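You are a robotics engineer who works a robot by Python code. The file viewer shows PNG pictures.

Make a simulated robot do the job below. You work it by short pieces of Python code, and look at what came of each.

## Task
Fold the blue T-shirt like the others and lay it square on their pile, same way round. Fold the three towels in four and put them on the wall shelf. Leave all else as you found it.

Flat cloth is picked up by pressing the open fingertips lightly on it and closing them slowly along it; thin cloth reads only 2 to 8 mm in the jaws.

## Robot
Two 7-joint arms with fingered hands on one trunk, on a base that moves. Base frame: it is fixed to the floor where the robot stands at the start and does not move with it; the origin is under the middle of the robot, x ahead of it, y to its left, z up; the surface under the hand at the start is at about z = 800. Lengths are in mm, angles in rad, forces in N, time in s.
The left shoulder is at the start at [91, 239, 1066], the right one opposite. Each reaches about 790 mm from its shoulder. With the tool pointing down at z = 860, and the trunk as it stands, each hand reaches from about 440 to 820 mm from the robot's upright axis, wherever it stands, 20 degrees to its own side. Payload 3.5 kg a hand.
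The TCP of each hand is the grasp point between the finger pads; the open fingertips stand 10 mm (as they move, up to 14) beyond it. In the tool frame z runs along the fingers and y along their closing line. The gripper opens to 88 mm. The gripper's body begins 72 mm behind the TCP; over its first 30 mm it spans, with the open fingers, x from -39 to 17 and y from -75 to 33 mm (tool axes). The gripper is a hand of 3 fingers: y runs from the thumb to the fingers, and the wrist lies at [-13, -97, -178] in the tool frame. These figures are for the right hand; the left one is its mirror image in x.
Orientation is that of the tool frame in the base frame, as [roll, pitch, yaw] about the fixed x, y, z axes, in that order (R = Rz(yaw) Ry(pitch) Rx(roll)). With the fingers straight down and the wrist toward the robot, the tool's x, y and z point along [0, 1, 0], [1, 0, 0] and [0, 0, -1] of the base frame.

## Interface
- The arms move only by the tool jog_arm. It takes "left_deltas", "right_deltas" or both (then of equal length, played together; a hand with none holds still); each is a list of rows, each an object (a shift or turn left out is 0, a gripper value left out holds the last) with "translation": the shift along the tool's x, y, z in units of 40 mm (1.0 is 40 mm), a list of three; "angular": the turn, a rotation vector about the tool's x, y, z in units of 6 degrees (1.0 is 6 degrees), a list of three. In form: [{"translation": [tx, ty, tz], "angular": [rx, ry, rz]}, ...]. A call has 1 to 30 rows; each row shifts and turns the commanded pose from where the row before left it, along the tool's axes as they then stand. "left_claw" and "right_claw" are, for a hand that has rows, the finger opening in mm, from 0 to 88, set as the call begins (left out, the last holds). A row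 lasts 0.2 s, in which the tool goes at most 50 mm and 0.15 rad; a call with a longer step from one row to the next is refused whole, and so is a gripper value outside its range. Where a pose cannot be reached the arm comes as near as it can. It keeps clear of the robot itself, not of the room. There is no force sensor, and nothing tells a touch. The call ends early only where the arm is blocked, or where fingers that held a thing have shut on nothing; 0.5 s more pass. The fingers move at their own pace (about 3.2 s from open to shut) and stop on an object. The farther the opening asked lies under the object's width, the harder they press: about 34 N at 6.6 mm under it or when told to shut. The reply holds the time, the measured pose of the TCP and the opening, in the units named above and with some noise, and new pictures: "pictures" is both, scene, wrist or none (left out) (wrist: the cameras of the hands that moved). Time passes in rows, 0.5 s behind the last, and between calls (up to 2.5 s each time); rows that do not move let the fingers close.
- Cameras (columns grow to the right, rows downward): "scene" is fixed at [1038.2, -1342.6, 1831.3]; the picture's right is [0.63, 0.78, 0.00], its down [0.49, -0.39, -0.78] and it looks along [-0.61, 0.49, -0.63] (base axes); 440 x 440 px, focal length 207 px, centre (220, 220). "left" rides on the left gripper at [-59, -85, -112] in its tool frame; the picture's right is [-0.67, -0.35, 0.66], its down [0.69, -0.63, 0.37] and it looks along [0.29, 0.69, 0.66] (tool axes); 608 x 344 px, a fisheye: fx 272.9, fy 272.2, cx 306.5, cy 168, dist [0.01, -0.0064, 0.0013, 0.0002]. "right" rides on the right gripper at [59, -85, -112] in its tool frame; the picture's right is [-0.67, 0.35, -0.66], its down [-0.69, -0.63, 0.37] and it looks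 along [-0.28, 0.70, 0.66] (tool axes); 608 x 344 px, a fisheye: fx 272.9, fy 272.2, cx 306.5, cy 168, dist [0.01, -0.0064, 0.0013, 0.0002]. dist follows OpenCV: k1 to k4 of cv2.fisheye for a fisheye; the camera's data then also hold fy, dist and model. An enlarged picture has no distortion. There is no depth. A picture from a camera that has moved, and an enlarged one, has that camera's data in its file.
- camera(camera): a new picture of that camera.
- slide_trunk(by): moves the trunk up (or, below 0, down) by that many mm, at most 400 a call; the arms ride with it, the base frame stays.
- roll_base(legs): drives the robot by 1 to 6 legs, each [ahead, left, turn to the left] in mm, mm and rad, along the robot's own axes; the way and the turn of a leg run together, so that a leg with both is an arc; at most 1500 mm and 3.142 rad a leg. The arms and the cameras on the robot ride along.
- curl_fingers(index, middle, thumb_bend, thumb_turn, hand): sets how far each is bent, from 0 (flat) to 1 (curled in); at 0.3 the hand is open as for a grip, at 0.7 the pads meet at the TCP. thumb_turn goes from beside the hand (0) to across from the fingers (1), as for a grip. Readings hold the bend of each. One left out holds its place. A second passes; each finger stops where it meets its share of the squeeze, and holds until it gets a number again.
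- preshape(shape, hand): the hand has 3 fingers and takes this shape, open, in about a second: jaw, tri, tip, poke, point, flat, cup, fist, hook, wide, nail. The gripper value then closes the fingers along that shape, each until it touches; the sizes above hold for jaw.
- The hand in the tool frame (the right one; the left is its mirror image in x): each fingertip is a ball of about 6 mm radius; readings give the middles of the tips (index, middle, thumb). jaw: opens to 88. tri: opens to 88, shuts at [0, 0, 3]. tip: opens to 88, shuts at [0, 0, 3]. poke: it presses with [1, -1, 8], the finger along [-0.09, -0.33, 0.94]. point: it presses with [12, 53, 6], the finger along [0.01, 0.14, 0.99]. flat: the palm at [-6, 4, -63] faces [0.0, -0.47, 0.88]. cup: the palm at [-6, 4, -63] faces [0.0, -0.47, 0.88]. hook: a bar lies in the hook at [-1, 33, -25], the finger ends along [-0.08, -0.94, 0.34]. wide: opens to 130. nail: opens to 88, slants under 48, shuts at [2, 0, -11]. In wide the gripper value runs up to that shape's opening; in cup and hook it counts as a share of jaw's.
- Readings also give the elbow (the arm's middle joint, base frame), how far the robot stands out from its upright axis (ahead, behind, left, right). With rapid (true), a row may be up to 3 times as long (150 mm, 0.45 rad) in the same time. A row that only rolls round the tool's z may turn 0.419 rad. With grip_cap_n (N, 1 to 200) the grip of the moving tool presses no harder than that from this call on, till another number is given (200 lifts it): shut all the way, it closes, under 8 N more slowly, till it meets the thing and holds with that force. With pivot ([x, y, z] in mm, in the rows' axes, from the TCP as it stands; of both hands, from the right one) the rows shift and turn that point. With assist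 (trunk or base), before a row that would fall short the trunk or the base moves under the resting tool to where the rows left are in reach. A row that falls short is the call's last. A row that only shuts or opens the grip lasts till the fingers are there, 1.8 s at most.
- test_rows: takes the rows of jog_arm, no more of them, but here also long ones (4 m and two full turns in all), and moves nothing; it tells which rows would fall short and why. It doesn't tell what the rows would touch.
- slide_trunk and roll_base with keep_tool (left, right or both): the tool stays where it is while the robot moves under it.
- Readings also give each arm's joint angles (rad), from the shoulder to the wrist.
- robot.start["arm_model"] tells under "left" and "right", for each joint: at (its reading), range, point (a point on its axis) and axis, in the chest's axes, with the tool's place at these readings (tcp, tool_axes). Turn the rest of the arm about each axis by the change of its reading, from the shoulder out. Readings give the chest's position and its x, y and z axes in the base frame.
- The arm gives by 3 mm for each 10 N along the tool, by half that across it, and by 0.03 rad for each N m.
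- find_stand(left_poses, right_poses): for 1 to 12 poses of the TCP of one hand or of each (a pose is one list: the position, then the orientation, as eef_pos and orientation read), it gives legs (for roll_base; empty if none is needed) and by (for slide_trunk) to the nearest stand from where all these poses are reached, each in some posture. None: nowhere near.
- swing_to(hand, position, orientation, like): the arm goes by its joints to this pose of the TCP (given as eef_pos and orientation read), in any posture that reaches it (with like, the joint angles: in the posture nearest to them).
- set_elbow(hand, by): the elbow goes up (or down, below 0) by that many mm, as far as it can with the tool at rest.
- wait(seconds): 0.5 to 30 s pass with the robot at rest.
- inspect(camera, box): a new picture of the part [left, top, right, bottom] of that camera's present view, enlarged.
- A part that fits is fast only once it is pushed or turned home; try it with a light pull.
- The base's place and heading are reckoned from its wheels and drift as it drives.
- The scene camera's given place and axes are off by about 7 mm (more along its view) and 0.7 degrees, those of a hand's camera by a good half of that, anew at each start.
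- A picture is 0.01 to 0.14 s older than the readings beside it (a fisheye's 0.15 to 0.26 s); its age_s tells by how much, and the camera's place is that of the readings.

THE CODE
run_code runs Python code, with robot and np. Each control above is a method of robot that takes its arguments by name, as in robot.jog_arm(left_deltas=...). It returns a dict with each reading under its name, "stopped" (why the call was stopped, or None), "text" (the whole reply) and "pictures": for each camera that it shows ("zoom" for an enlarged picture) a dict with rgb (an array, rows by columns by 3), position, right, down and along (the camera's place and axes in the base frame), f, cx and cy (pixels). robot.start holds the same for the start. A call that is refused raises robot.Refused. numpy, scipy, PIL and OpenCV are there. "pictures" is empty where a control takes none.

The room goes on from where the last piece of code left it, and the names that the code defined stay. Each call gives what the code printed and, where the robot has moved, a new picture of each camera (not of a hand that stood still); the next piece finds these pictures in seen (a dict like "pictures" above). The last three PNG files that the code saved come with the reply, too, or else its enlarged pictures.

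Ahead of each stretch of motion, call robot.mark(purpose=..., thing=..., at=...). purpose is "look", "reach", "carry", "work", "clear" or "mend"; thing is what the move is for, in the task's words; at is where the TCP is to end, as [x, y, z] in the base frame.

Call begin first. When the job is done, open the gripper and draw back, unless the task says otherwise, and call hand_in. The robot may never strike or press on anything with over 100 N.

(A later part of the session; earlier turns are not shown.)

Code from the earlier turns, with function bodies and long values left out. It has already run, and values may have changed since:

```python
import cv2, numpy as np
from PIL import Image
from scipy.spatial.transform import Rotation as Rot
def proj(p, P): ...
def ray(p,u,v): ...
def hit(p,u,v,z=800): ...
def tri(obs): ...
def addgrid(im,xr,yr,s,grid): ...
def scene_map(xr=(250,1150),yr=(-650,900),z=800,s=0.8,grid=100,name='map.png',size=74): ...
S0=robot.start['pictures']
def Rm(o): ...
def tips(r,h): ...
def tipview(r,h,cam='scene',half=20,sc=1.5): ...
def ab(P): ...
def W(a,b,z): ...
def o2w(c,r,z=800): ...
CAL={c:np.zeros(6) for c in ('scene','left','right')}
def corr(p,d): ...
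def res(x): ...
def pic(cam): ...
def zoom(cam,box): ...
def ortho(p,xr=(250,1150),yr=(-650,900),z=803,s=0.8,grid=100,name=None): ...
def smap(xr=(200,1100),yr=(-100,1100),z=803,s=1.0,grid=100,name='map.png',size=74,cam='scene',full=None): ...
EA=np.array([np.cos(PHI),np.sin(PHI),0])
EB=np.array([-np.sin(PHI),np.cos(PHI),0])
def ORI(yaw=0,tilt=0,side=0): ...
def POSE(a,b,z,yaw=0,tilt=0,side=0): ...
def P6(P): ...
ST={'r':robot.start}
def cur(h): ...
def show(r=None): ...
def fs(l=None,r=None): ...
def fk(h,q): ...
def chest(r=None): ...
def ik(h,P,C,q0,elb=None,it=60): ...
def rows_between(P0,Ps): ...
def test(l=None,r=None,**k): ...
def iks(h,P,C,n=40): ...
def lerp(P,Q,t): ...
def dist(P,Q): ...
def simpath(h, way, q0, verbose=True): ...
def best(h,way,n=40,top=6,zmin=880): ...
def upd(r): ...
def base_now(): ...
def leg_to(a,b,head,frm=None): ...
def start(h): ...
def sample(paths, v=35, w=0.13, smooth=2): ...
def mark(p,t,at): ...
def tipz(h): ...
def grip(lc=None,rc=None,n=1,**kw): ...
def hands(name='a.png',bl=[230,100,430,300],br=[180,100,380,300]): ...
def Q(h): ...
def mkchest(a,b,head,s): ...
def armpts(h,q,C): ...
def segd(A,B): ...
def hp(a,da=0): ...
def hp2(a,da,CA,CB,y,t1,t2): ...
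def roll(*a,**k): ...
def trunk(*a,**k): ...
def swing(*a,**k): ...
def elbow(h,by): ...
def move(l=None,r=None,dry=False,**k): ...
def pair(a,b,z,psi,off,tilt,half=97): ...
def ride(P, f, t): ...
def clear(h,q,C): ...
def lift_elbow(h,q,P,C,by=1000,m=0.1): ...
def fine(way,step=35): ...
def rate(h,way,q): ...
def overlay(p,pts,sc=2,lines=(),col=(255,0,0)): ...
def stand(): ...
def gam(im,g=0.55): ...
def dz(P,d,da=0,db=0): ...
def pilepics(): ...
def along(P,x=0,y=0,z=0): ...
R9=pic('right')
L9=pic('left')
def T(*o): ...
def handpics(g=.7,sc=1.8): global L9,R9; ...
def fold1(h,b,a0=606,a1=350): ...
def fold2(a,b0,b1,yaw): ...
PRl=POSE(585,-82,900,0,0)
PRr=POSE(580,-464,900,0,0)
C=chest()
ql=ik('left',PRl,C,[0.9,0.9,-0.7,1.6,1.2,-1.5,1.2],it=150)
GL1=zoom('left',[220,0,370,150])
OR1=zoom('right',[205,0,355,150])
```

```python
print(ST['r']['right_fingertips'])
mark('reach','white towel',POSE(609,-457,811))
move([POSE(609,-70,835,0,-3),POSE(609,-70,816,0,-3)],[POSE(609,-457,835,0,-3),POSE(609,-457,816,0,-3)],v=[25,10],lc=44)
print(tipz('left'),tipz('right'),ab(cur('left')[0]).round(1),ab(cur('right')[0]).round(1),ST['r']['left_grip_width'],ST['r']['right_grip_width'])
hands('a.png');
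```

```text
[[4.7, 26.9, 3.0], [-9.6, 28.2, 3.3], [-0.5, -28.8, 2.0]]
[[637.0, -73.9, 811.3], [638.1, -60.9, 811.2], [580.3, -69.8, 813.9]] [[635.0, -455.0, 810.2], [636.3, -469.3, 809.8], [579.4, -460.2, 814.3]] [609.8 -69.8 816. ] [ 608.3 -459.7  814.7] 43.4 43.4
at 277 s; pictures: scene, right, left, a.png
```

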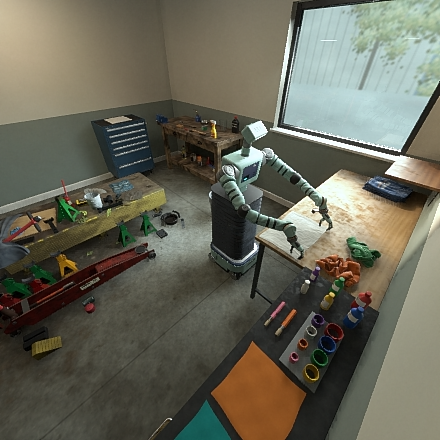

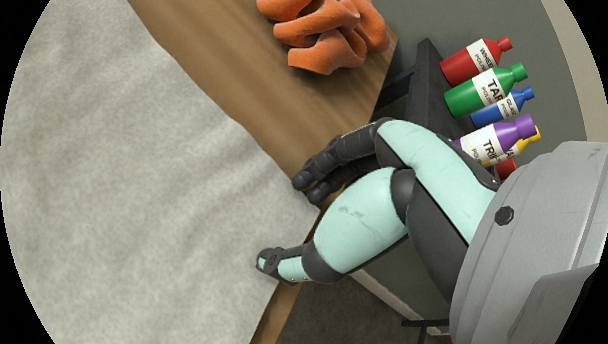

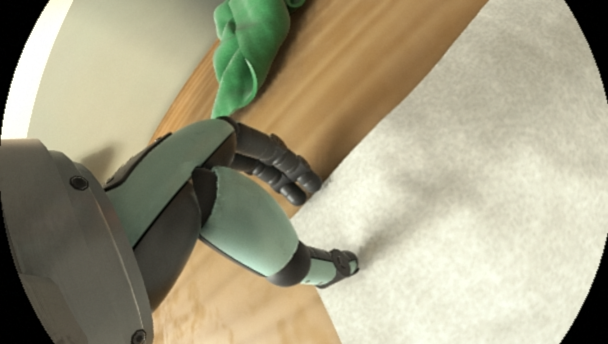

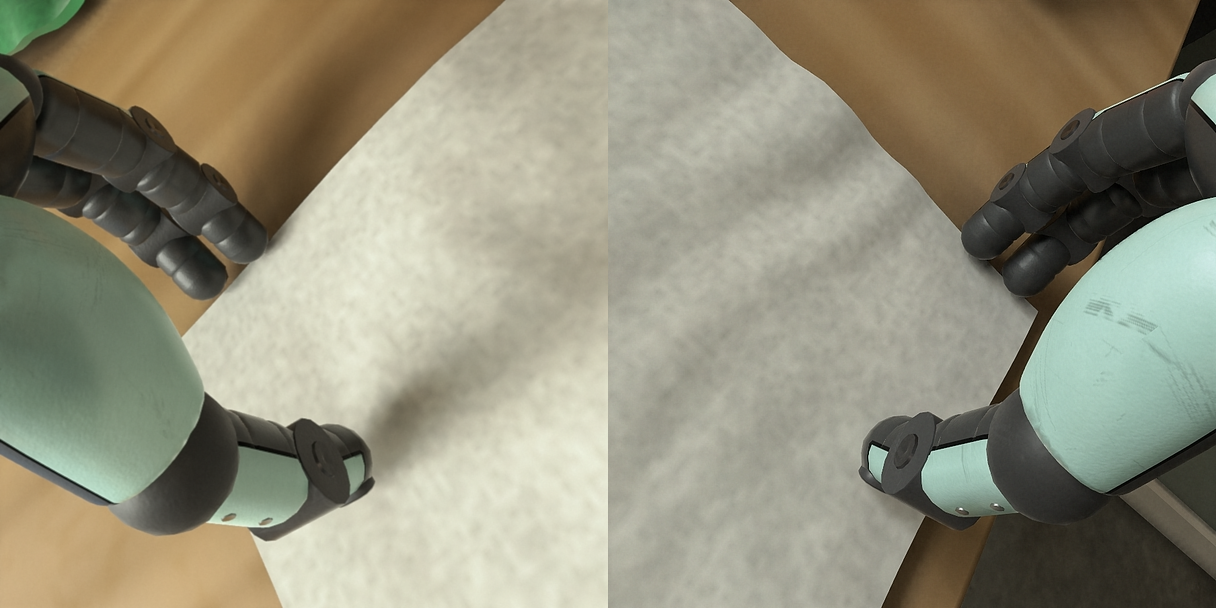

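```python
move([POSE(609,-70,811,0,-2.5)],[POSE(610,-455,811.8,0,-2.5)],v=5)
print(tipz('left'),tipz('right'))
move([POSE(609,-70,811,0,-2.5)],[POSE(610,-455,811.8,0,-2.5)],hold=8,lc=0,rc=0)
print(tipz('left'),tipz('right'),ST['r']['left_grip_width'],ST['r']['right_grip_width'])
mark('work','white towel',POSE(352,-457,826))
move([POSE(595,-70,845,0,5)],[POSE(596,-455,846,0,5)],v=14)
print(ST['r']['left_grip_width'],ST['r']['right_grip_width']); hands('a.png');
```

```text
[[636.6, -73.8, 809.0], [637.7, -60.8, 809.0], [579.8, -69.6, 810.7]] [[636.6, -453.3, 809.0], [637.1, -467.2, 808.8], [580.9, -458.5, 812.1]]
[[612.5, -74.9, 811.1], [611.5, -61.1, 811.1], [599.0, -70.5, 812.5]] [[611.7, -452.5, 809.6], [610.1, -465.7, 810.5], [600.7, -455.0, 810.7]] 0.0 0.0
0.0 0.0
at 284 s; pictures: scene, right, left, a.png
```

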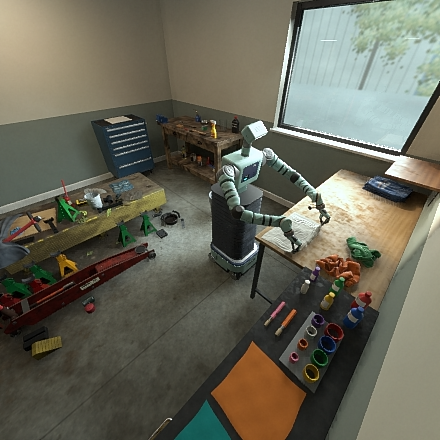

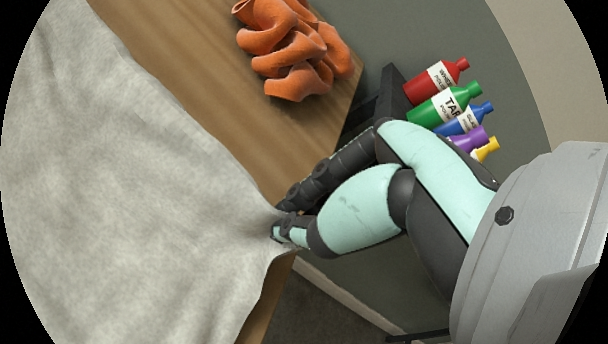

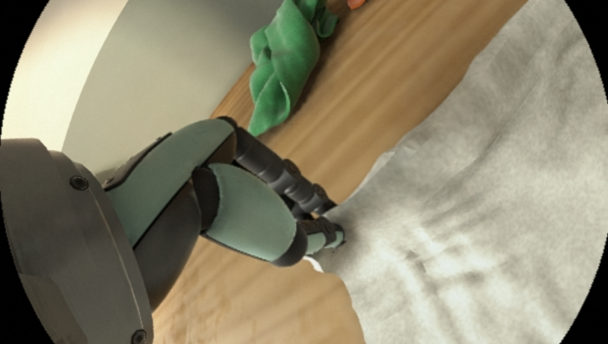

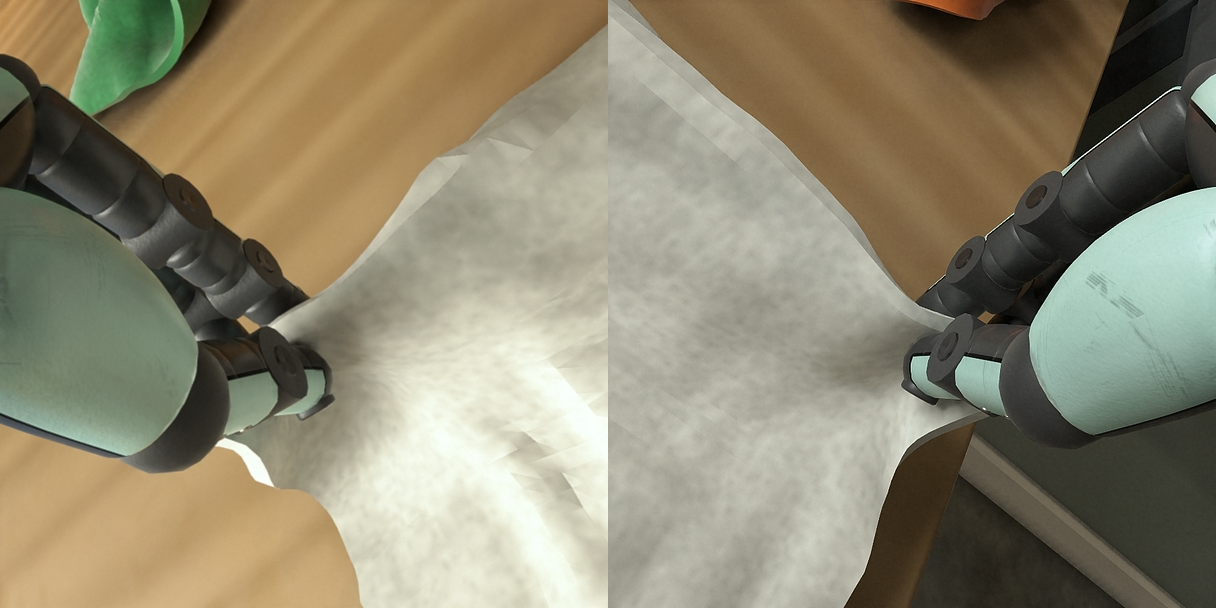

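```python
pl=[POSE(560,-70,878,0,13),POSE(500,-70,898,0,22),POSE(440,-71,893,0,30),POSE(395,-71,870,0,35),POSE(368,-71,848,0,38)]
pr=[POSE(560,-456,878,0,13),POSE(500,-457,898,0,22),POSE(440,-458,893,0,30),POSE(395,-459,870,0,35),POSE(368,-459,848,0,38)]
move(pl,pr,v=[22,25,25,22,16]); show(); handpics()
m=smap((250,680),(-560,20),z=806,s=1.6,grid=50,name='a.png',size=60)
```

```text
left tcp [367.8 -70.8 848.2] zdir [ 0.61  0.   -0.79] ydir [ 0.79 -0.    0.61] w 0.0 elbow [ 17. 177. 943.] q [0.21, 0.83, -0.79, 2.23, -0.29, -1.24, 1.71]
right tcp [ 366.7 -460.5  846.5] zdir [ 0.61  0.   -0.79] ydir [ 0.79 -0.    0.61] w 0.0 elbow [  64. -733.  974.] q [0.33, 0.95, -0.98, 2.25, -0.26, -1.43, 1.96]
base [ -73. -266.] 1.3 chest [ -65. -269. 1164.] bow 7.1 trunk [-241.0, 214.0] t 286.5 stopped None
at 287 s; pictures: scene, right, left, c.png, a.png
```

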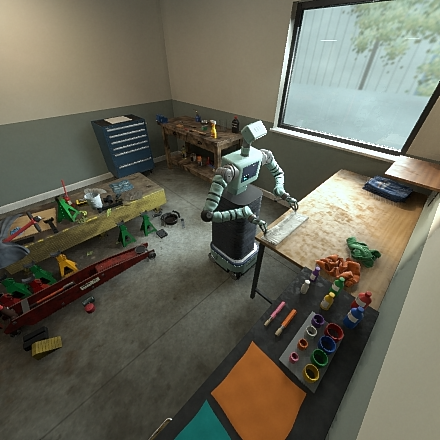

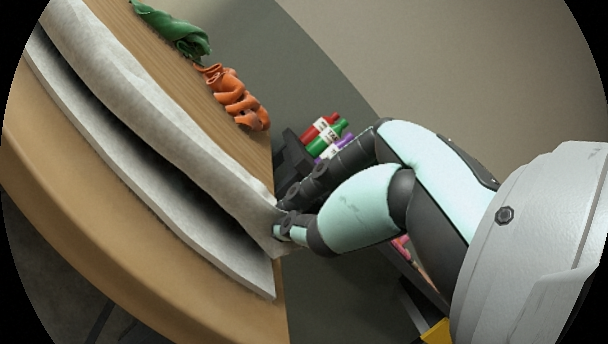

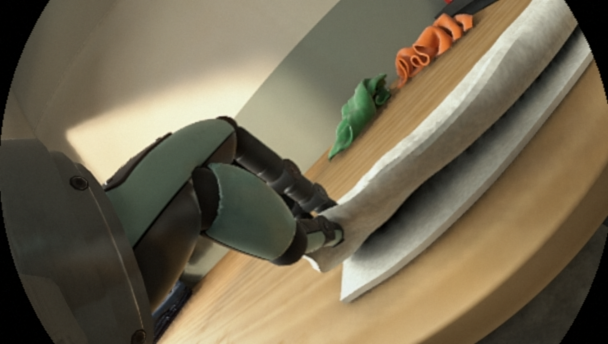

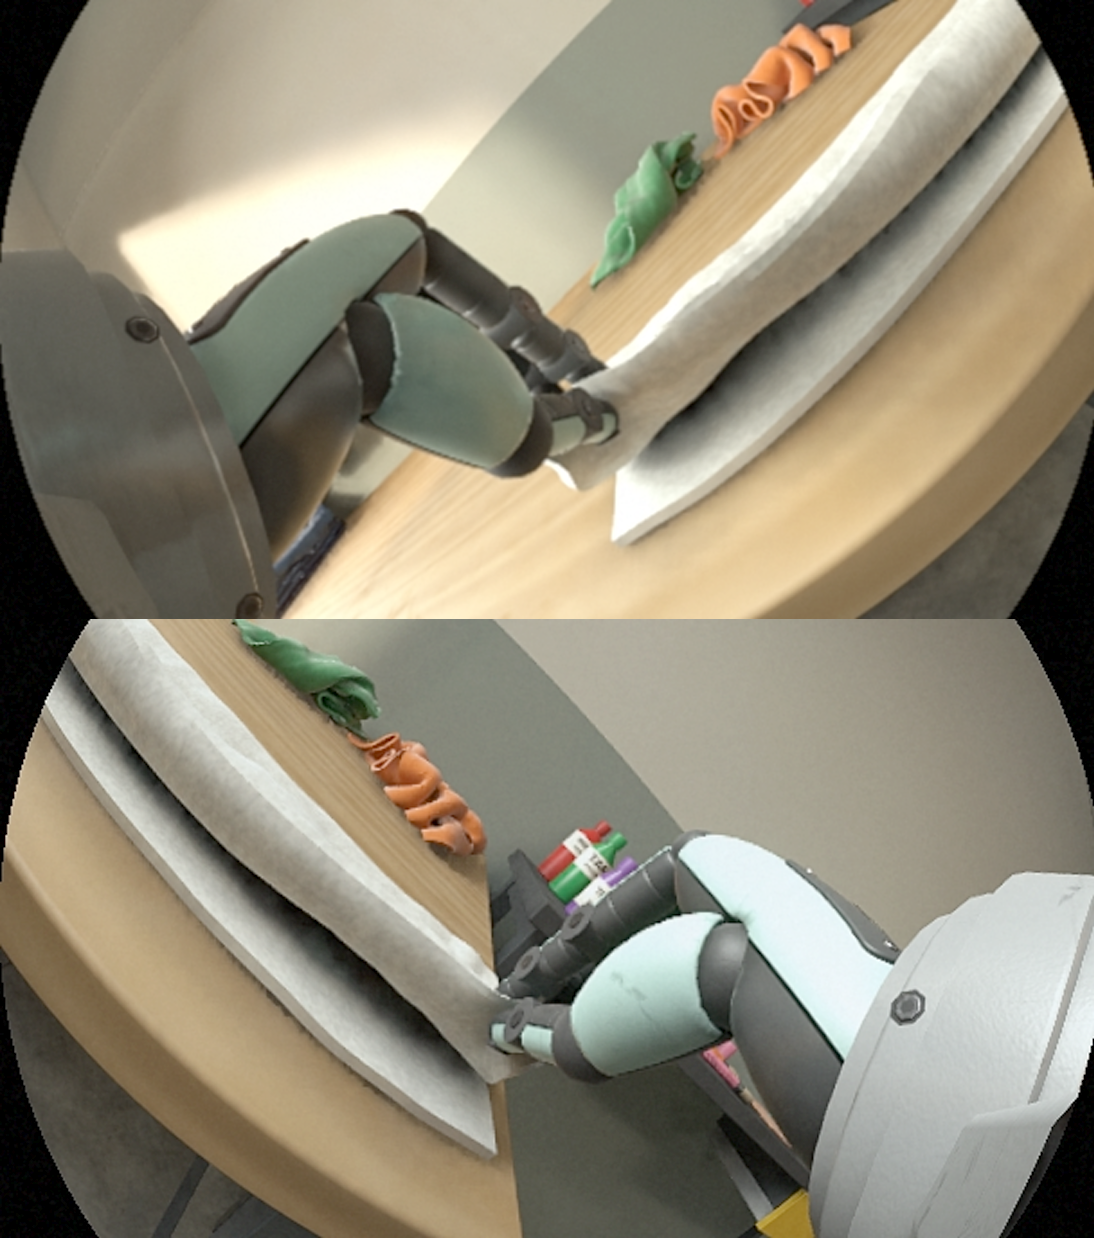

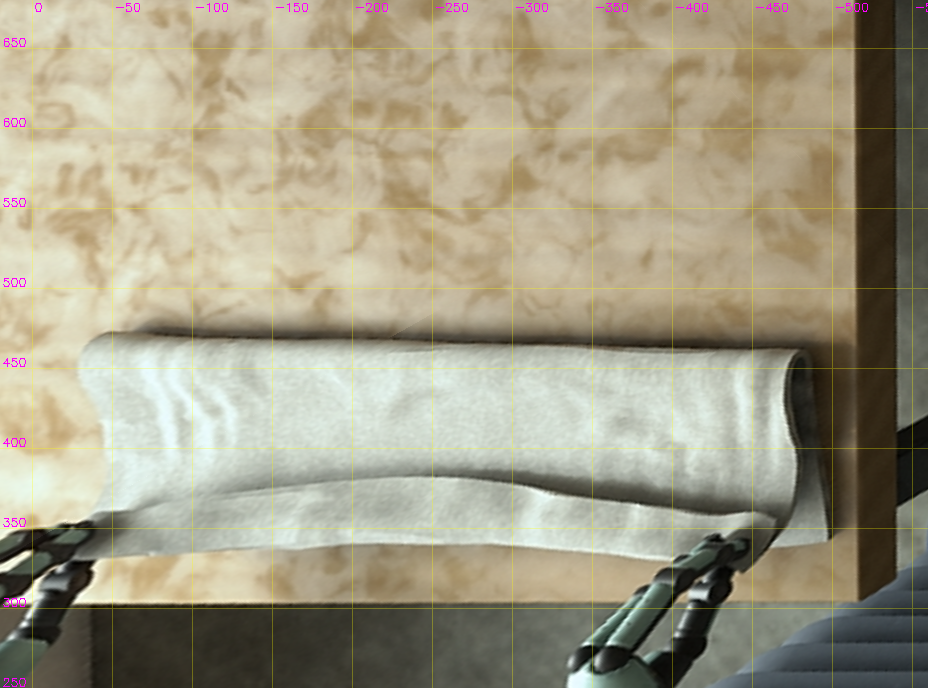

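```python
print(ab(hit(L9,614/1.8,541/1.8,807)).round(1), ab(hit(R9,495/1.8,(1152-619)/1.8,807)).round(1))
print([ab(hit(L9,u/1.8,v/1.8,807)).round().tolist() for u,v in [(750,438),(900,280),(1050,105)]])
hands('a.png',[290,40,560,310],[40,40,310,310])
u,v=proj(corr(S0['scene'],CAL['scene']),W(400,-270,820))
p=zoom('scene',[u-26,v-26,u+26,v+26]); Image.fromarray(cv2.resize(p['rgb'],None,fx=2.2,fy=2.2,interpolation=cv2.INTER_CUBIC)).save('b.png')
```

```text
[351.1 -48.8 807. ] [ 350.1 -482.   807. ]
[[352.0, -103.0, 807.0], [358.0, -166.0, 807.0], [352.0, -248.0, 807.0]]
at 287 s; pictures: a.png, b.png
```

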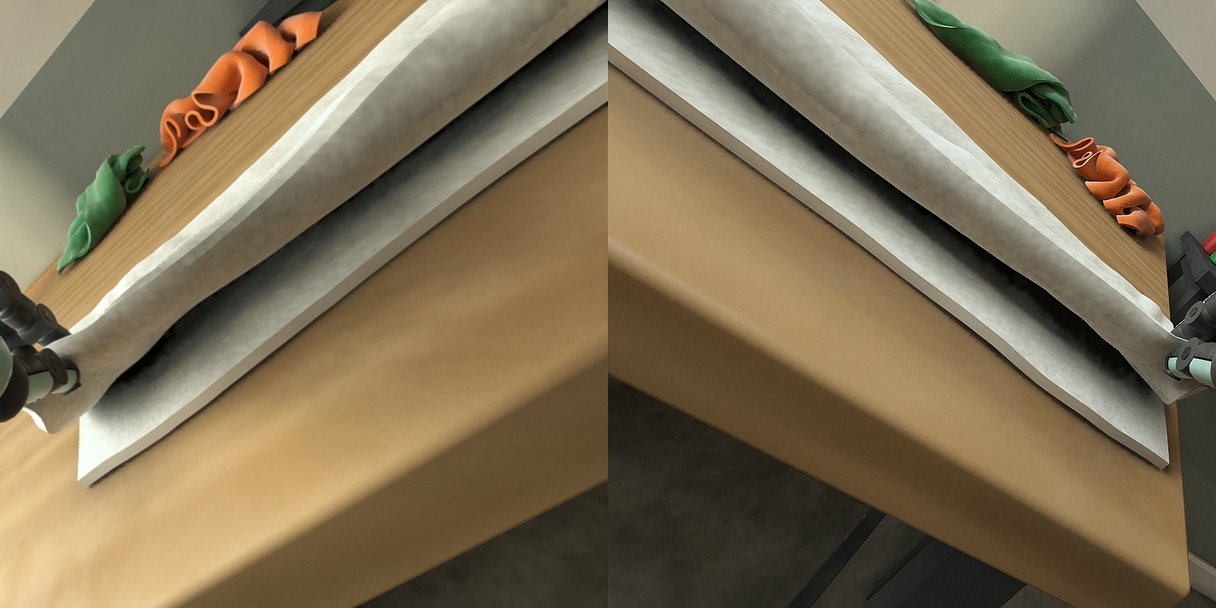

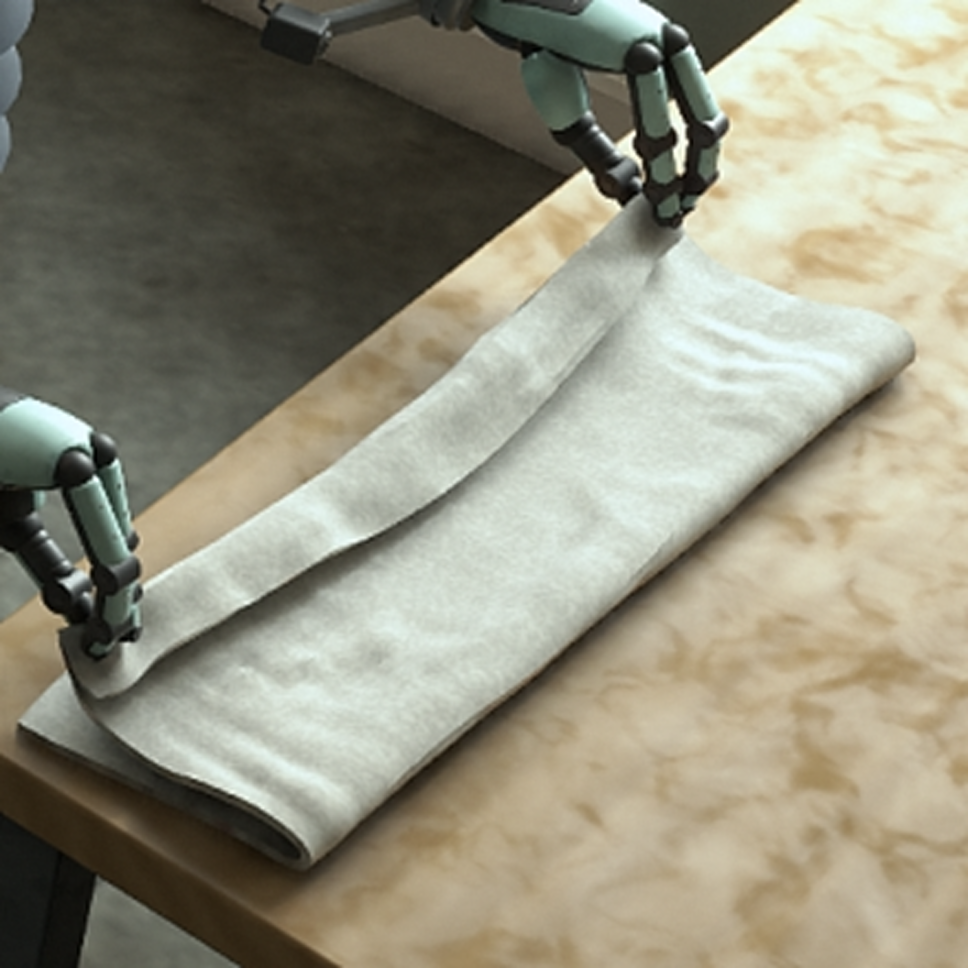

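```python
mark('mend','white towel',POSE(398,-456,828))
pl=[POSE(400,-72,885,0,32),POSE(445,-72,905,0,25),POSE(418,-73,872,0,28),POSE(399,-74,830,0,30)]
pr=[POSE(400,-458,885,0,32),POSE(445,-457,905,0,25),POSE(418,-457,872,0,28),POSE(399,-457,831,0,30)]
move(pl,pr,v=[22,20,18,14]); show(); handpics()
m=smap((250,600),(-560,20),z=806,s=1.6,grid=50,name='a.png',size=60)
def scz(a,b,z=820,r=26,name='b.png',k=2.2,g=1):
    u,v=proj(corr(S0['scene'],CAL['scene']),W(a,b,z))
    u=min(max(u,r),440-r); v=min(max(v,r),440-r)
    p=zoom('scene',[u-r,v-r,u+r,v+r]); 
    if name: Image.fromarray(gam(cv2.resize(p['rgb'],None,fx=k,fy=k,interpolation=cv2.INTER_CUBIC),g)).save(name)
    return p
scz(400,-270);
```

```text
left tcp [398.5 -73.7 830.5] zdir [ 0.5   0.   -0.87] ydir [ 0.87 -0.    0.5 ] w 0.0 elbow [ 50. 168. 944.] q [0.32, 0.79, -0.77, 2.12, -0.03, -1.25, 1.6]
right tcp [ 397.5 -458.2  829.8] zdir [ 0.5   0.   -0.87] ydir [ 0.87 -0.    0.5 ] w 0.0 elbow [  91. -723.  976.] q [0.43, 0.92, -0.94, 2.16, -0.01, -1.38, 1.85]
base [ -73. -266.] 1.3 chest [ -65. -269. 1164.] bow 7.1 trunk [-241.0, 214.0] t 289.7 stopped None
at 290 s; pictures: scene, right, left, c.png, a.png, b.png
```

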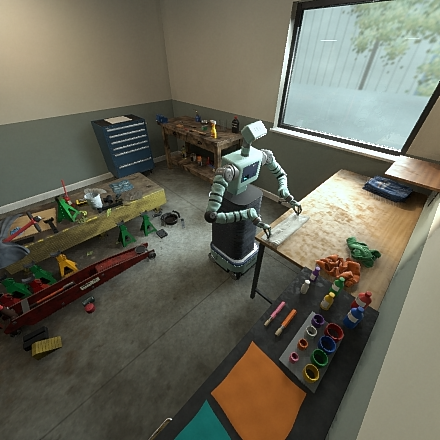

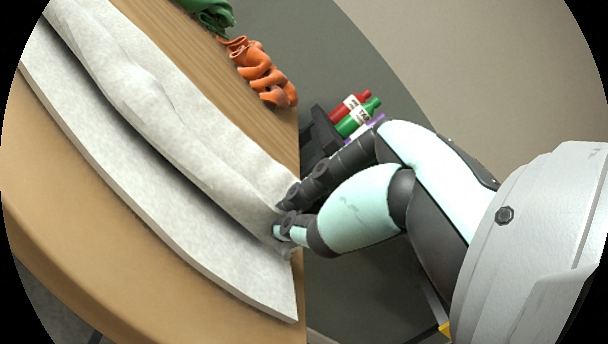

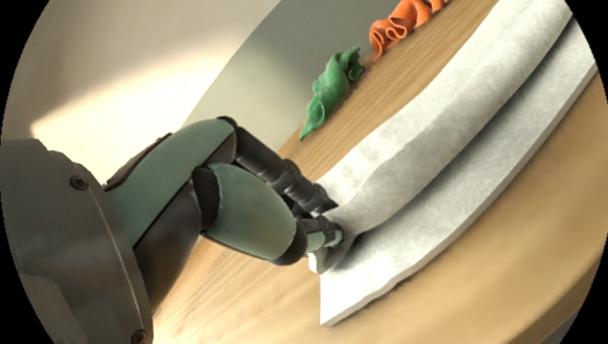

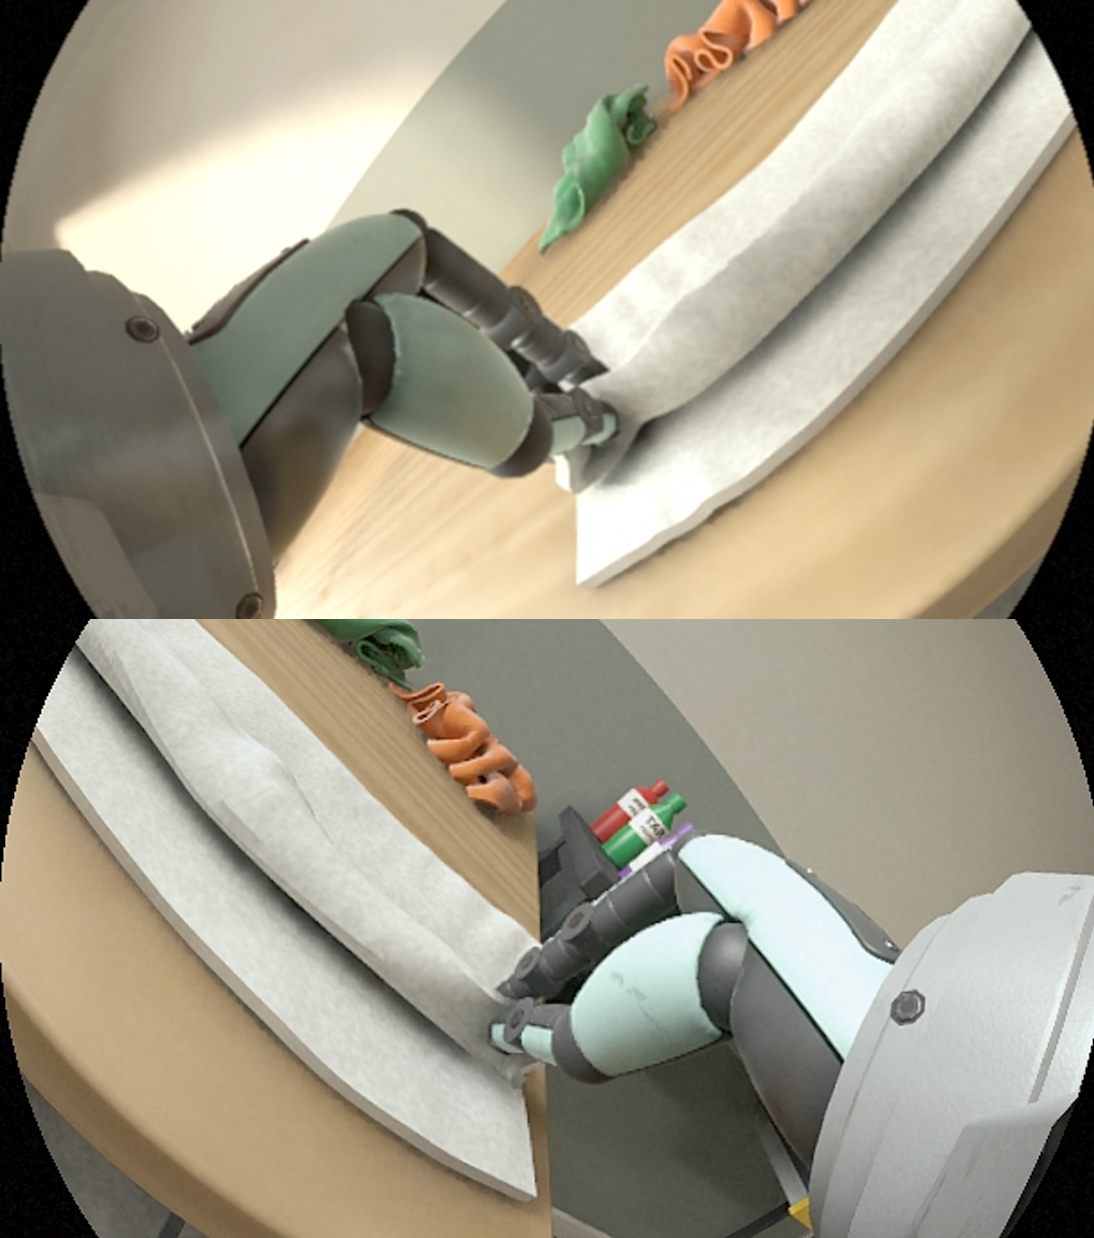

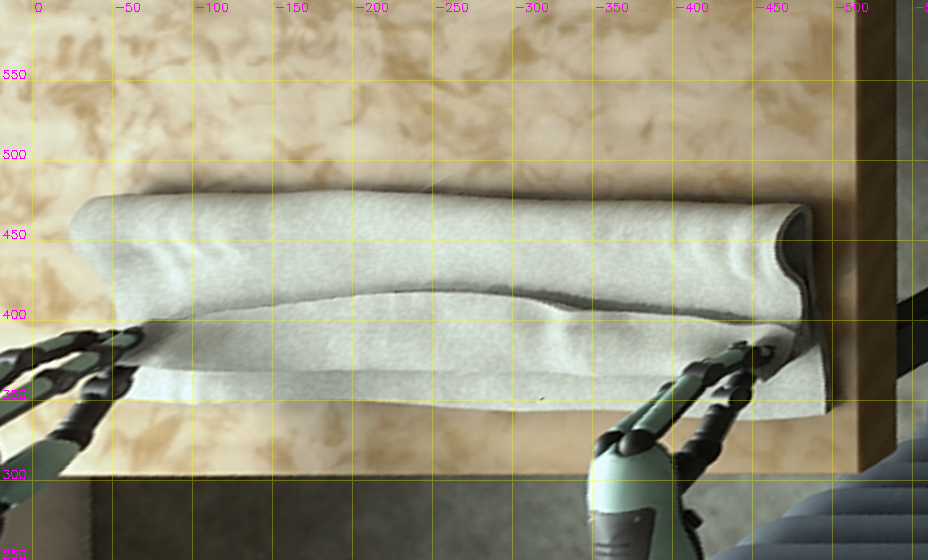

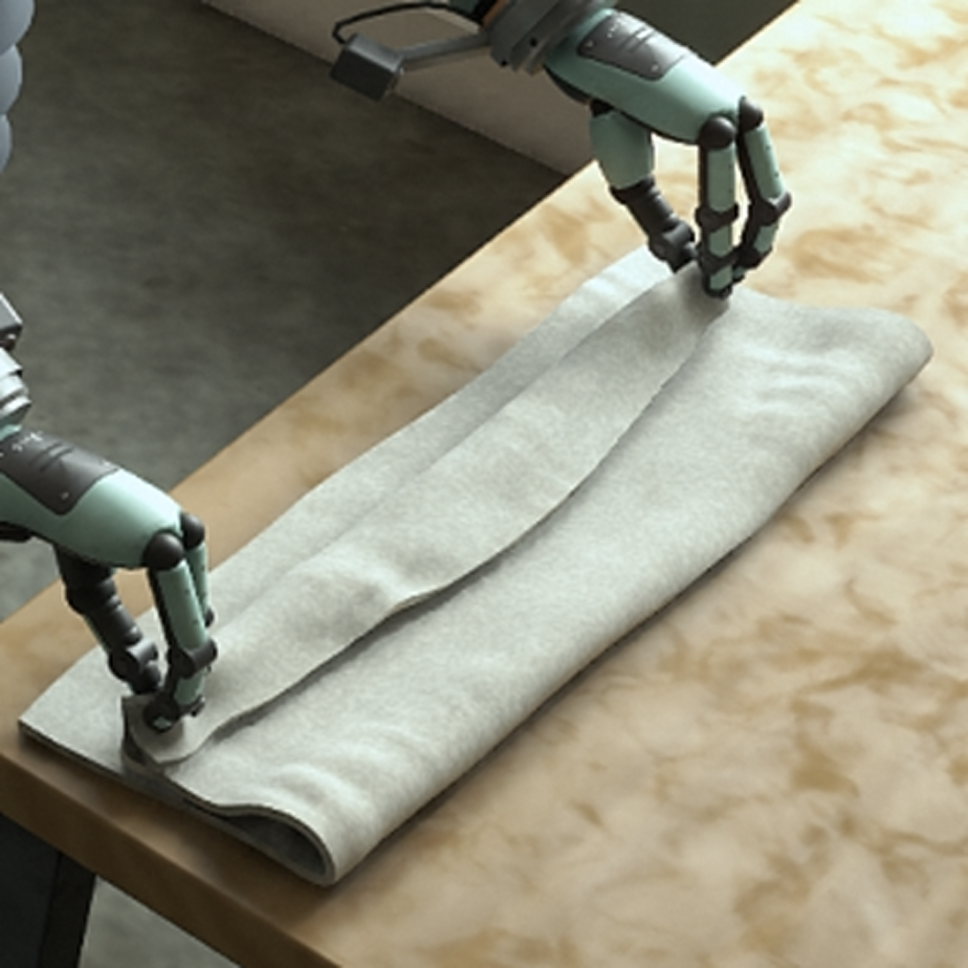

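```python
move([POSE(399,-74,840,0,22)],[POSE(399,-457,841,0,22)],v=2,hold=3,lc=46,rc=46); show(); handpics()
scz(400,-270);
```

```text
left tcp [398.5 -73.5 840.6] zdir [ 0.38 -0.   -0.93] ydir [ 0.93 -0.    0.38] w 46.8 elbow [ 70. 171. 955.] q [0.39, 0.82, -0.73, 2.16, 0.26, -1.38, 1.54]
right tcp [ 397.7 -458.8  839.6] zdir [ 0.37 -0.   -0.93] ydir [ 0.93 -0.    0.37] w 46.6 elbow [ 108. -726.  991.] q [0.5, 0.95, -0.9, 2.19, 0.27, -1.46, 1.78]
base [ -73. -266.] 1.3 chest [ -66. -269. 1165.] bow 7.1 trunk [-241.0, 214.0] t 291.5 stopped None
at 292 s; pictures: scene, right, left, c.png, b.png
```

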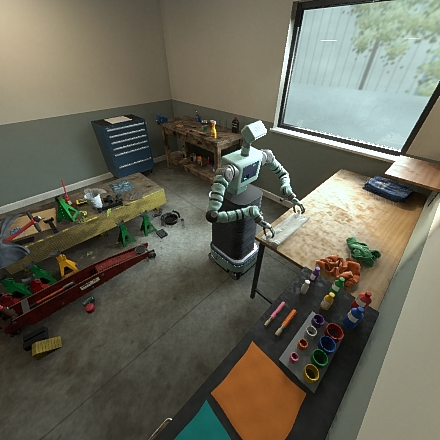

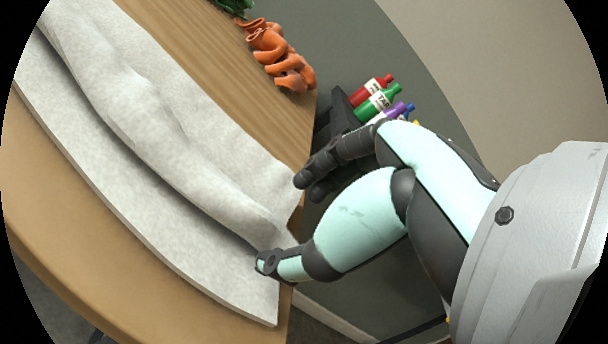

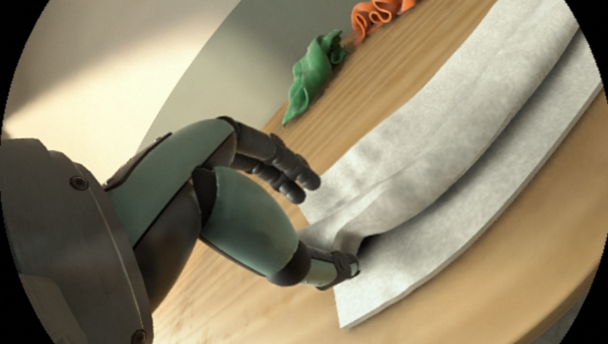

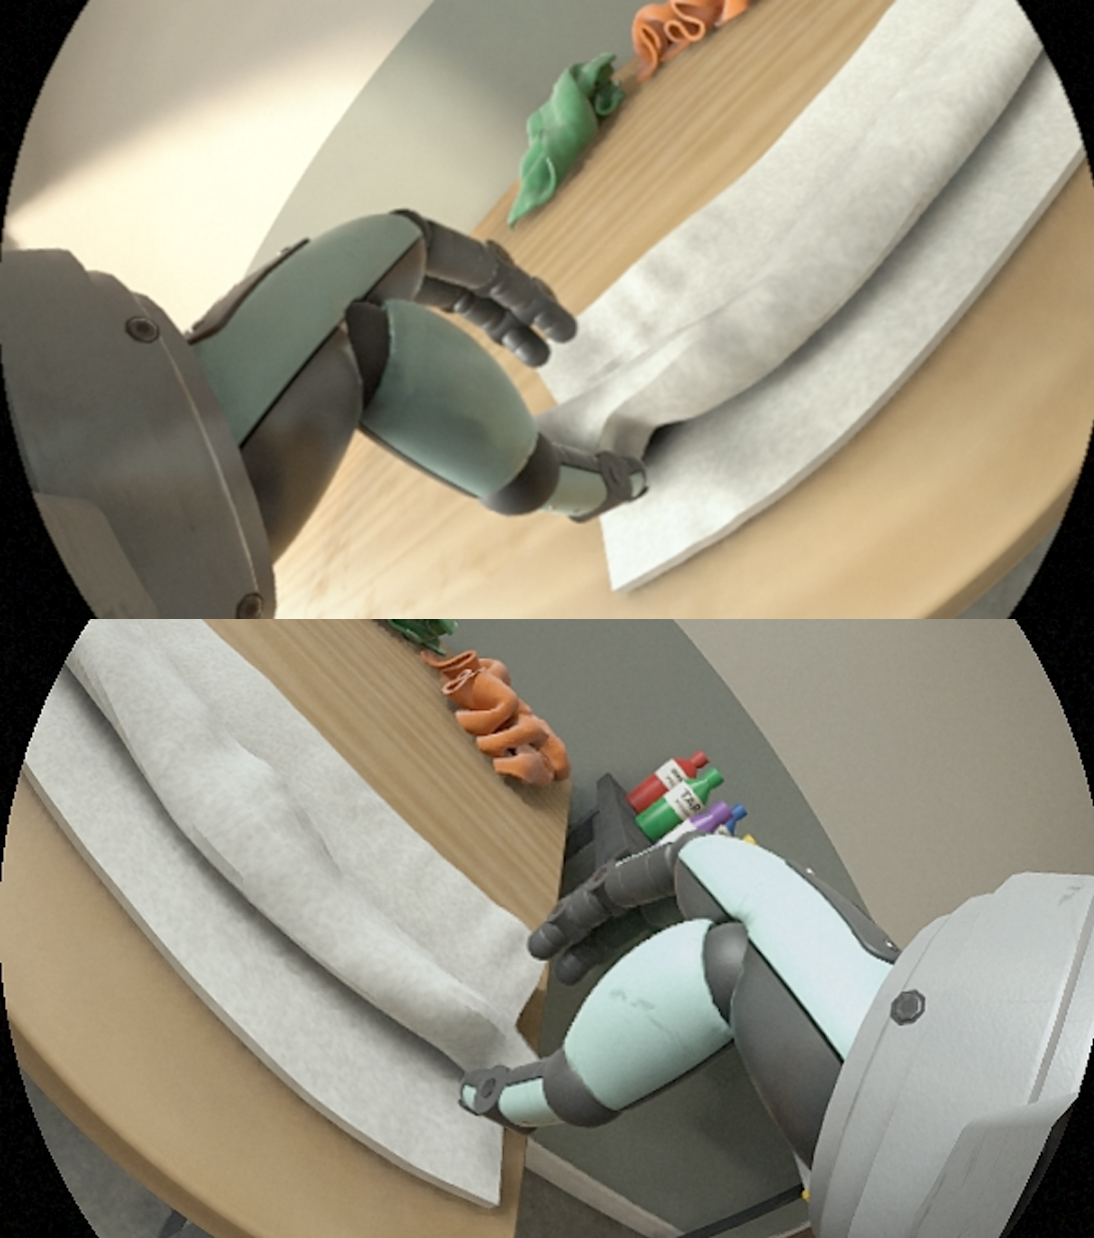

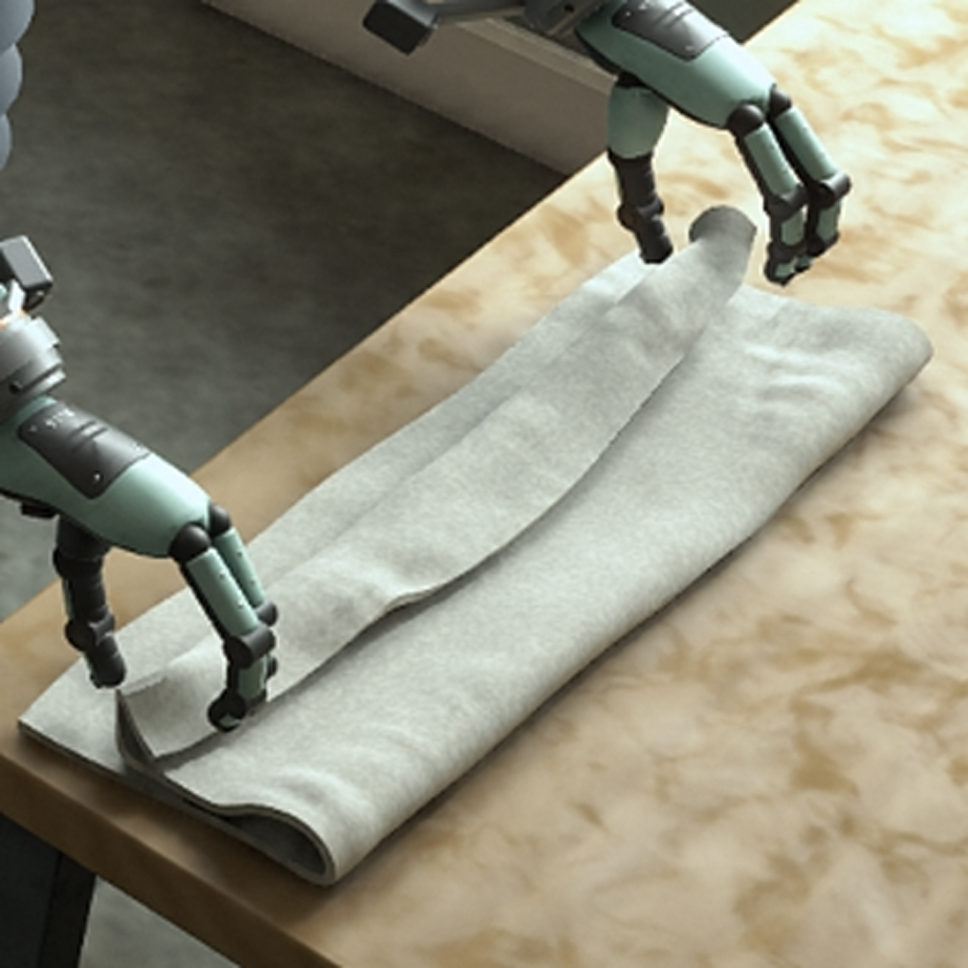

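```python
def hitb(p,u,v,b):
    d=ray(p,u,v); o=np.asarray(p['position']); return ab(o+d*(b-ab(o)[1])/(d@EB))
def hita(p,u,v,a):
    d=ray(p,u,v); o=np.asarray(p['position']); return ab(o+d*(a-ab(o)[0])/(d@EA))
p1=scz(395,-470,825,9,None); p2=scz(395,-75,825,8,None)
im=[overlay(p,list(tips(ST['r'],h)),1.5) for p,h in ((p1,'right'),(p2,'left'))]
Image.fromarray(np.hstack(im)).save('a.png')
print(tipz('left'),tipz('right'))
zl,zr=hands('b.png',[270,170,410,310],[200,170,340,310])
```

```text
[[427.3, -78.5, 848.7], [426.1, -64.5, 849.9], [372.3, -73.3, 827.4]] [[425.9, -453.8, 847.8], [425.6, -467.7, 847.5], [371.4, -458.4, 825.9]]
at 292 s; pictures: a.png, b.png
```

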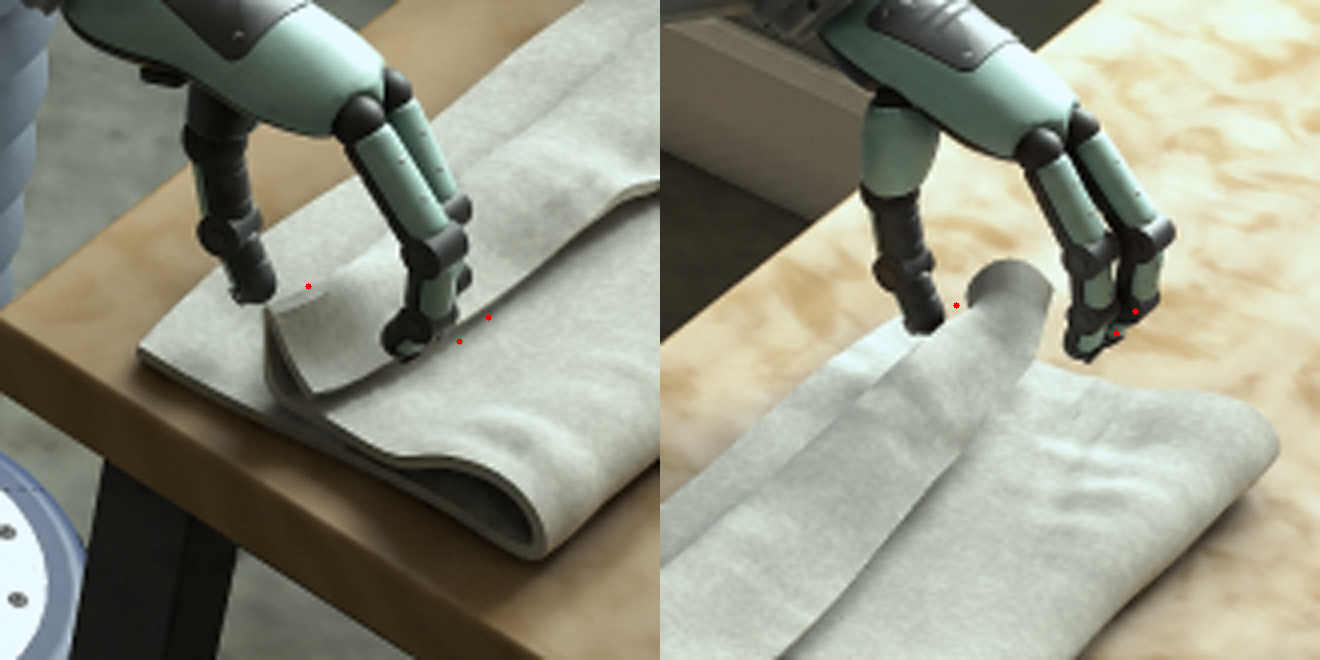

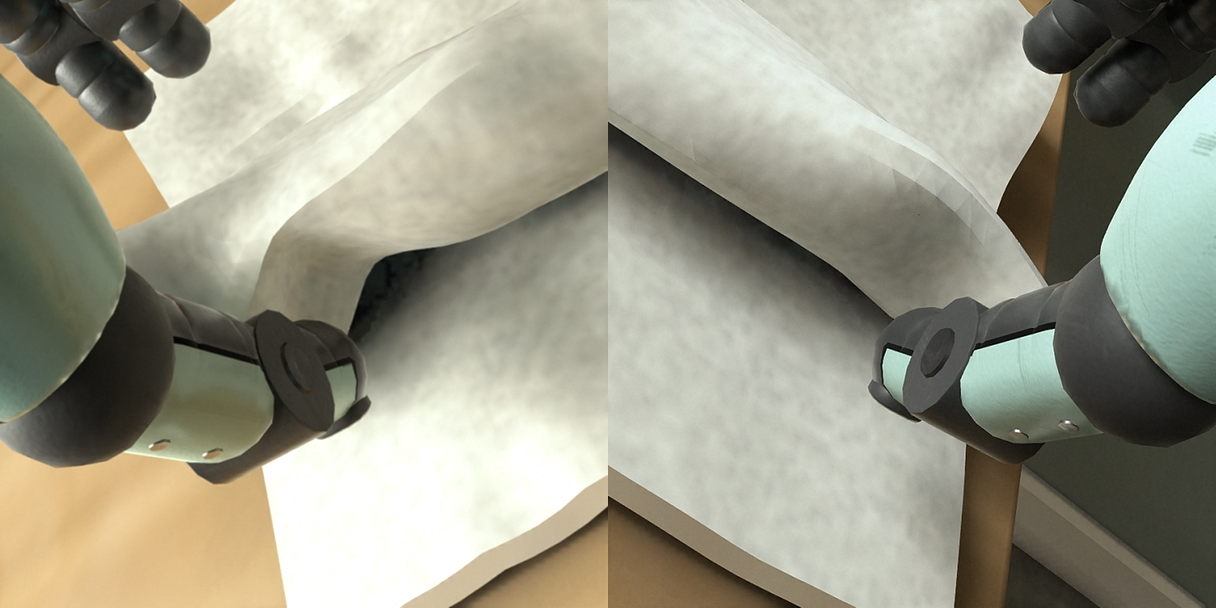

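```python
from scipy.optimize import least_squares
_corr=corr; DR=np.zeros(3)
def drift(p,d):
    q=dict(p); Rz=Rot.from_euler('z',d[2]).as_matrix(); c=W(500,0,0)
    q['position']=c+Rz@(np.asarray(p['position'],float)-c)+W(d[0],d[1],0)
    for k in ('right','down','along'): q[k]=Rz@np.asarray(p[k],float)
    q['raw']=p; return q
def corr(p,cal):
    q=_corr(p,cal)
    return drift(q,DR) if cal is CAL['scene'] else q
def rawp(p): return p.get('raw',p)
def reg(obs,w=3000):
    # obs: (scene picture,u,v,point in robot frame)
    global DR
    d0=DR.copy()
    f=lambda d:np.concatenate([(proj(drift(rawp(p),d),X)-[u,v])*np.linalg.norm(X-p['position'])/p['f'] for p,u,v,X in obs]+[[(d[2]-d0[2])*w/10]])
    r_=least_squares(f,d0,x_scale=[10,10,.01]); DR=r_.x; print('DR',DR[:2].round(1),round(np.degrees(DR[2]),2),'res',r_.fun.round(1))
tl,tr=tips(ST['r'],'left'),tips(ST['r'],'right')
scp=rawp(p1)
obs=[(p1,254/1.5,283/1.5,tr[2]),(p1,404/1.5,338/1.5,tr[1]),(p2,(922-660)/1.5,313/1.5,tl[2]),(p2,(1083-660)/1.5,342/1.5,tl[0]),(p1,138/1.5,350/1.5,W(350,-482,807))]
reg(obs,500)
p1=drift(rawp(p1),DR); p2=drift(rawp(p2),DR)
for n,(u,v) in dict(corner=(315,392),crease=(268,310),contact=(275,398),flat=(390,452),looptop=(470,465),loopend=(545,530),low=(138,350)).items(): print(n,hitb(p1,u/1.5,v/1.5,-481).round())
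print('edge at b-455',[hitb(p1,u/1.5,v/1.5,b).round().tolist() for u,v,b in [(385,368,-462),(470,315,-435)]])
for n,(u,v) in dict(corner=(1053,292),crease=(1005,258),edge=(1030,370)).items(): print('L',n,hitb(p2,(u-660)/1.5,v/1.5,-50).round(),hitb(p2,(u-660)/1.5,v/1.5,-80).round())
print(T((p1,268/1.5,310/1.5),(zr,(1040-608),285)))
```

```text
DR [ 4.8 13.5] 0.64 res [ 0.6  1.7 -0.2  2.2  0.1  0.1 -0.8  0.2  0.3 -4.   0.6]
corner [ 409. -481.  826.]
crease [ 389. -481.  845.]
contact [ 397. -481.  815.]
flat [ 436. -481.  822.]
looptop [ 460. -481.  834.]
loopend [ 486. -481.  828.]
low [ 350. -481.  801.]
edge at b-455 [[419.0, -462.0, 830.0], [427.0, -435.0, 839.0]]
L corner [403. -50. 841.] [414. -80. 863.]
L crease [385. -50. 845.] [396. -80. 867.]
L edge [404. -50. 809.] [415. -80. 831.]
([384.0, -469.0, 834.0], 1.9)
at 292 s; pictures: none, as the robot has not moved
```

```python
mark('mend','white towel',POSE(382,-457,838))
def both(lst,bl,br,yaw=0): return [POSE(a,bl,z,yaw,t) for a,z,t in lst],[POSE(a,br,z,yaw,t) for a,z,t in lst]
pl,pr=both([(402,864,5),(414,858,-18),(416,842,-25),(398,837.5,-25),(383,838,-25)],-72,-459)
move(pl,pr,v=[14,14,10,8,8]); print(tipz('left'),tipz('right'))
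p1=scz(395,-470,825,9,None); p2=scz(395,-75,825,8,None)
Image.fromarray(np.hstack([overlay(p,[],1.5) for p in (p1,p2)])).save('a.png')
zl,zr=hands('b.png',[250,140,420,310],[190,140,360,310])
```

```text
[[408.4, -76.6, 822.6], [408.5, -62.6, 824.4], [355.3, -71.4, 848.3]] [[407.5, -455.0, 821.0], [407.0, -468.9, 820.9], [354.4, -459.6, 845.9]]
at 295 s; pictures: scene, right, left, a.png, b.png
```

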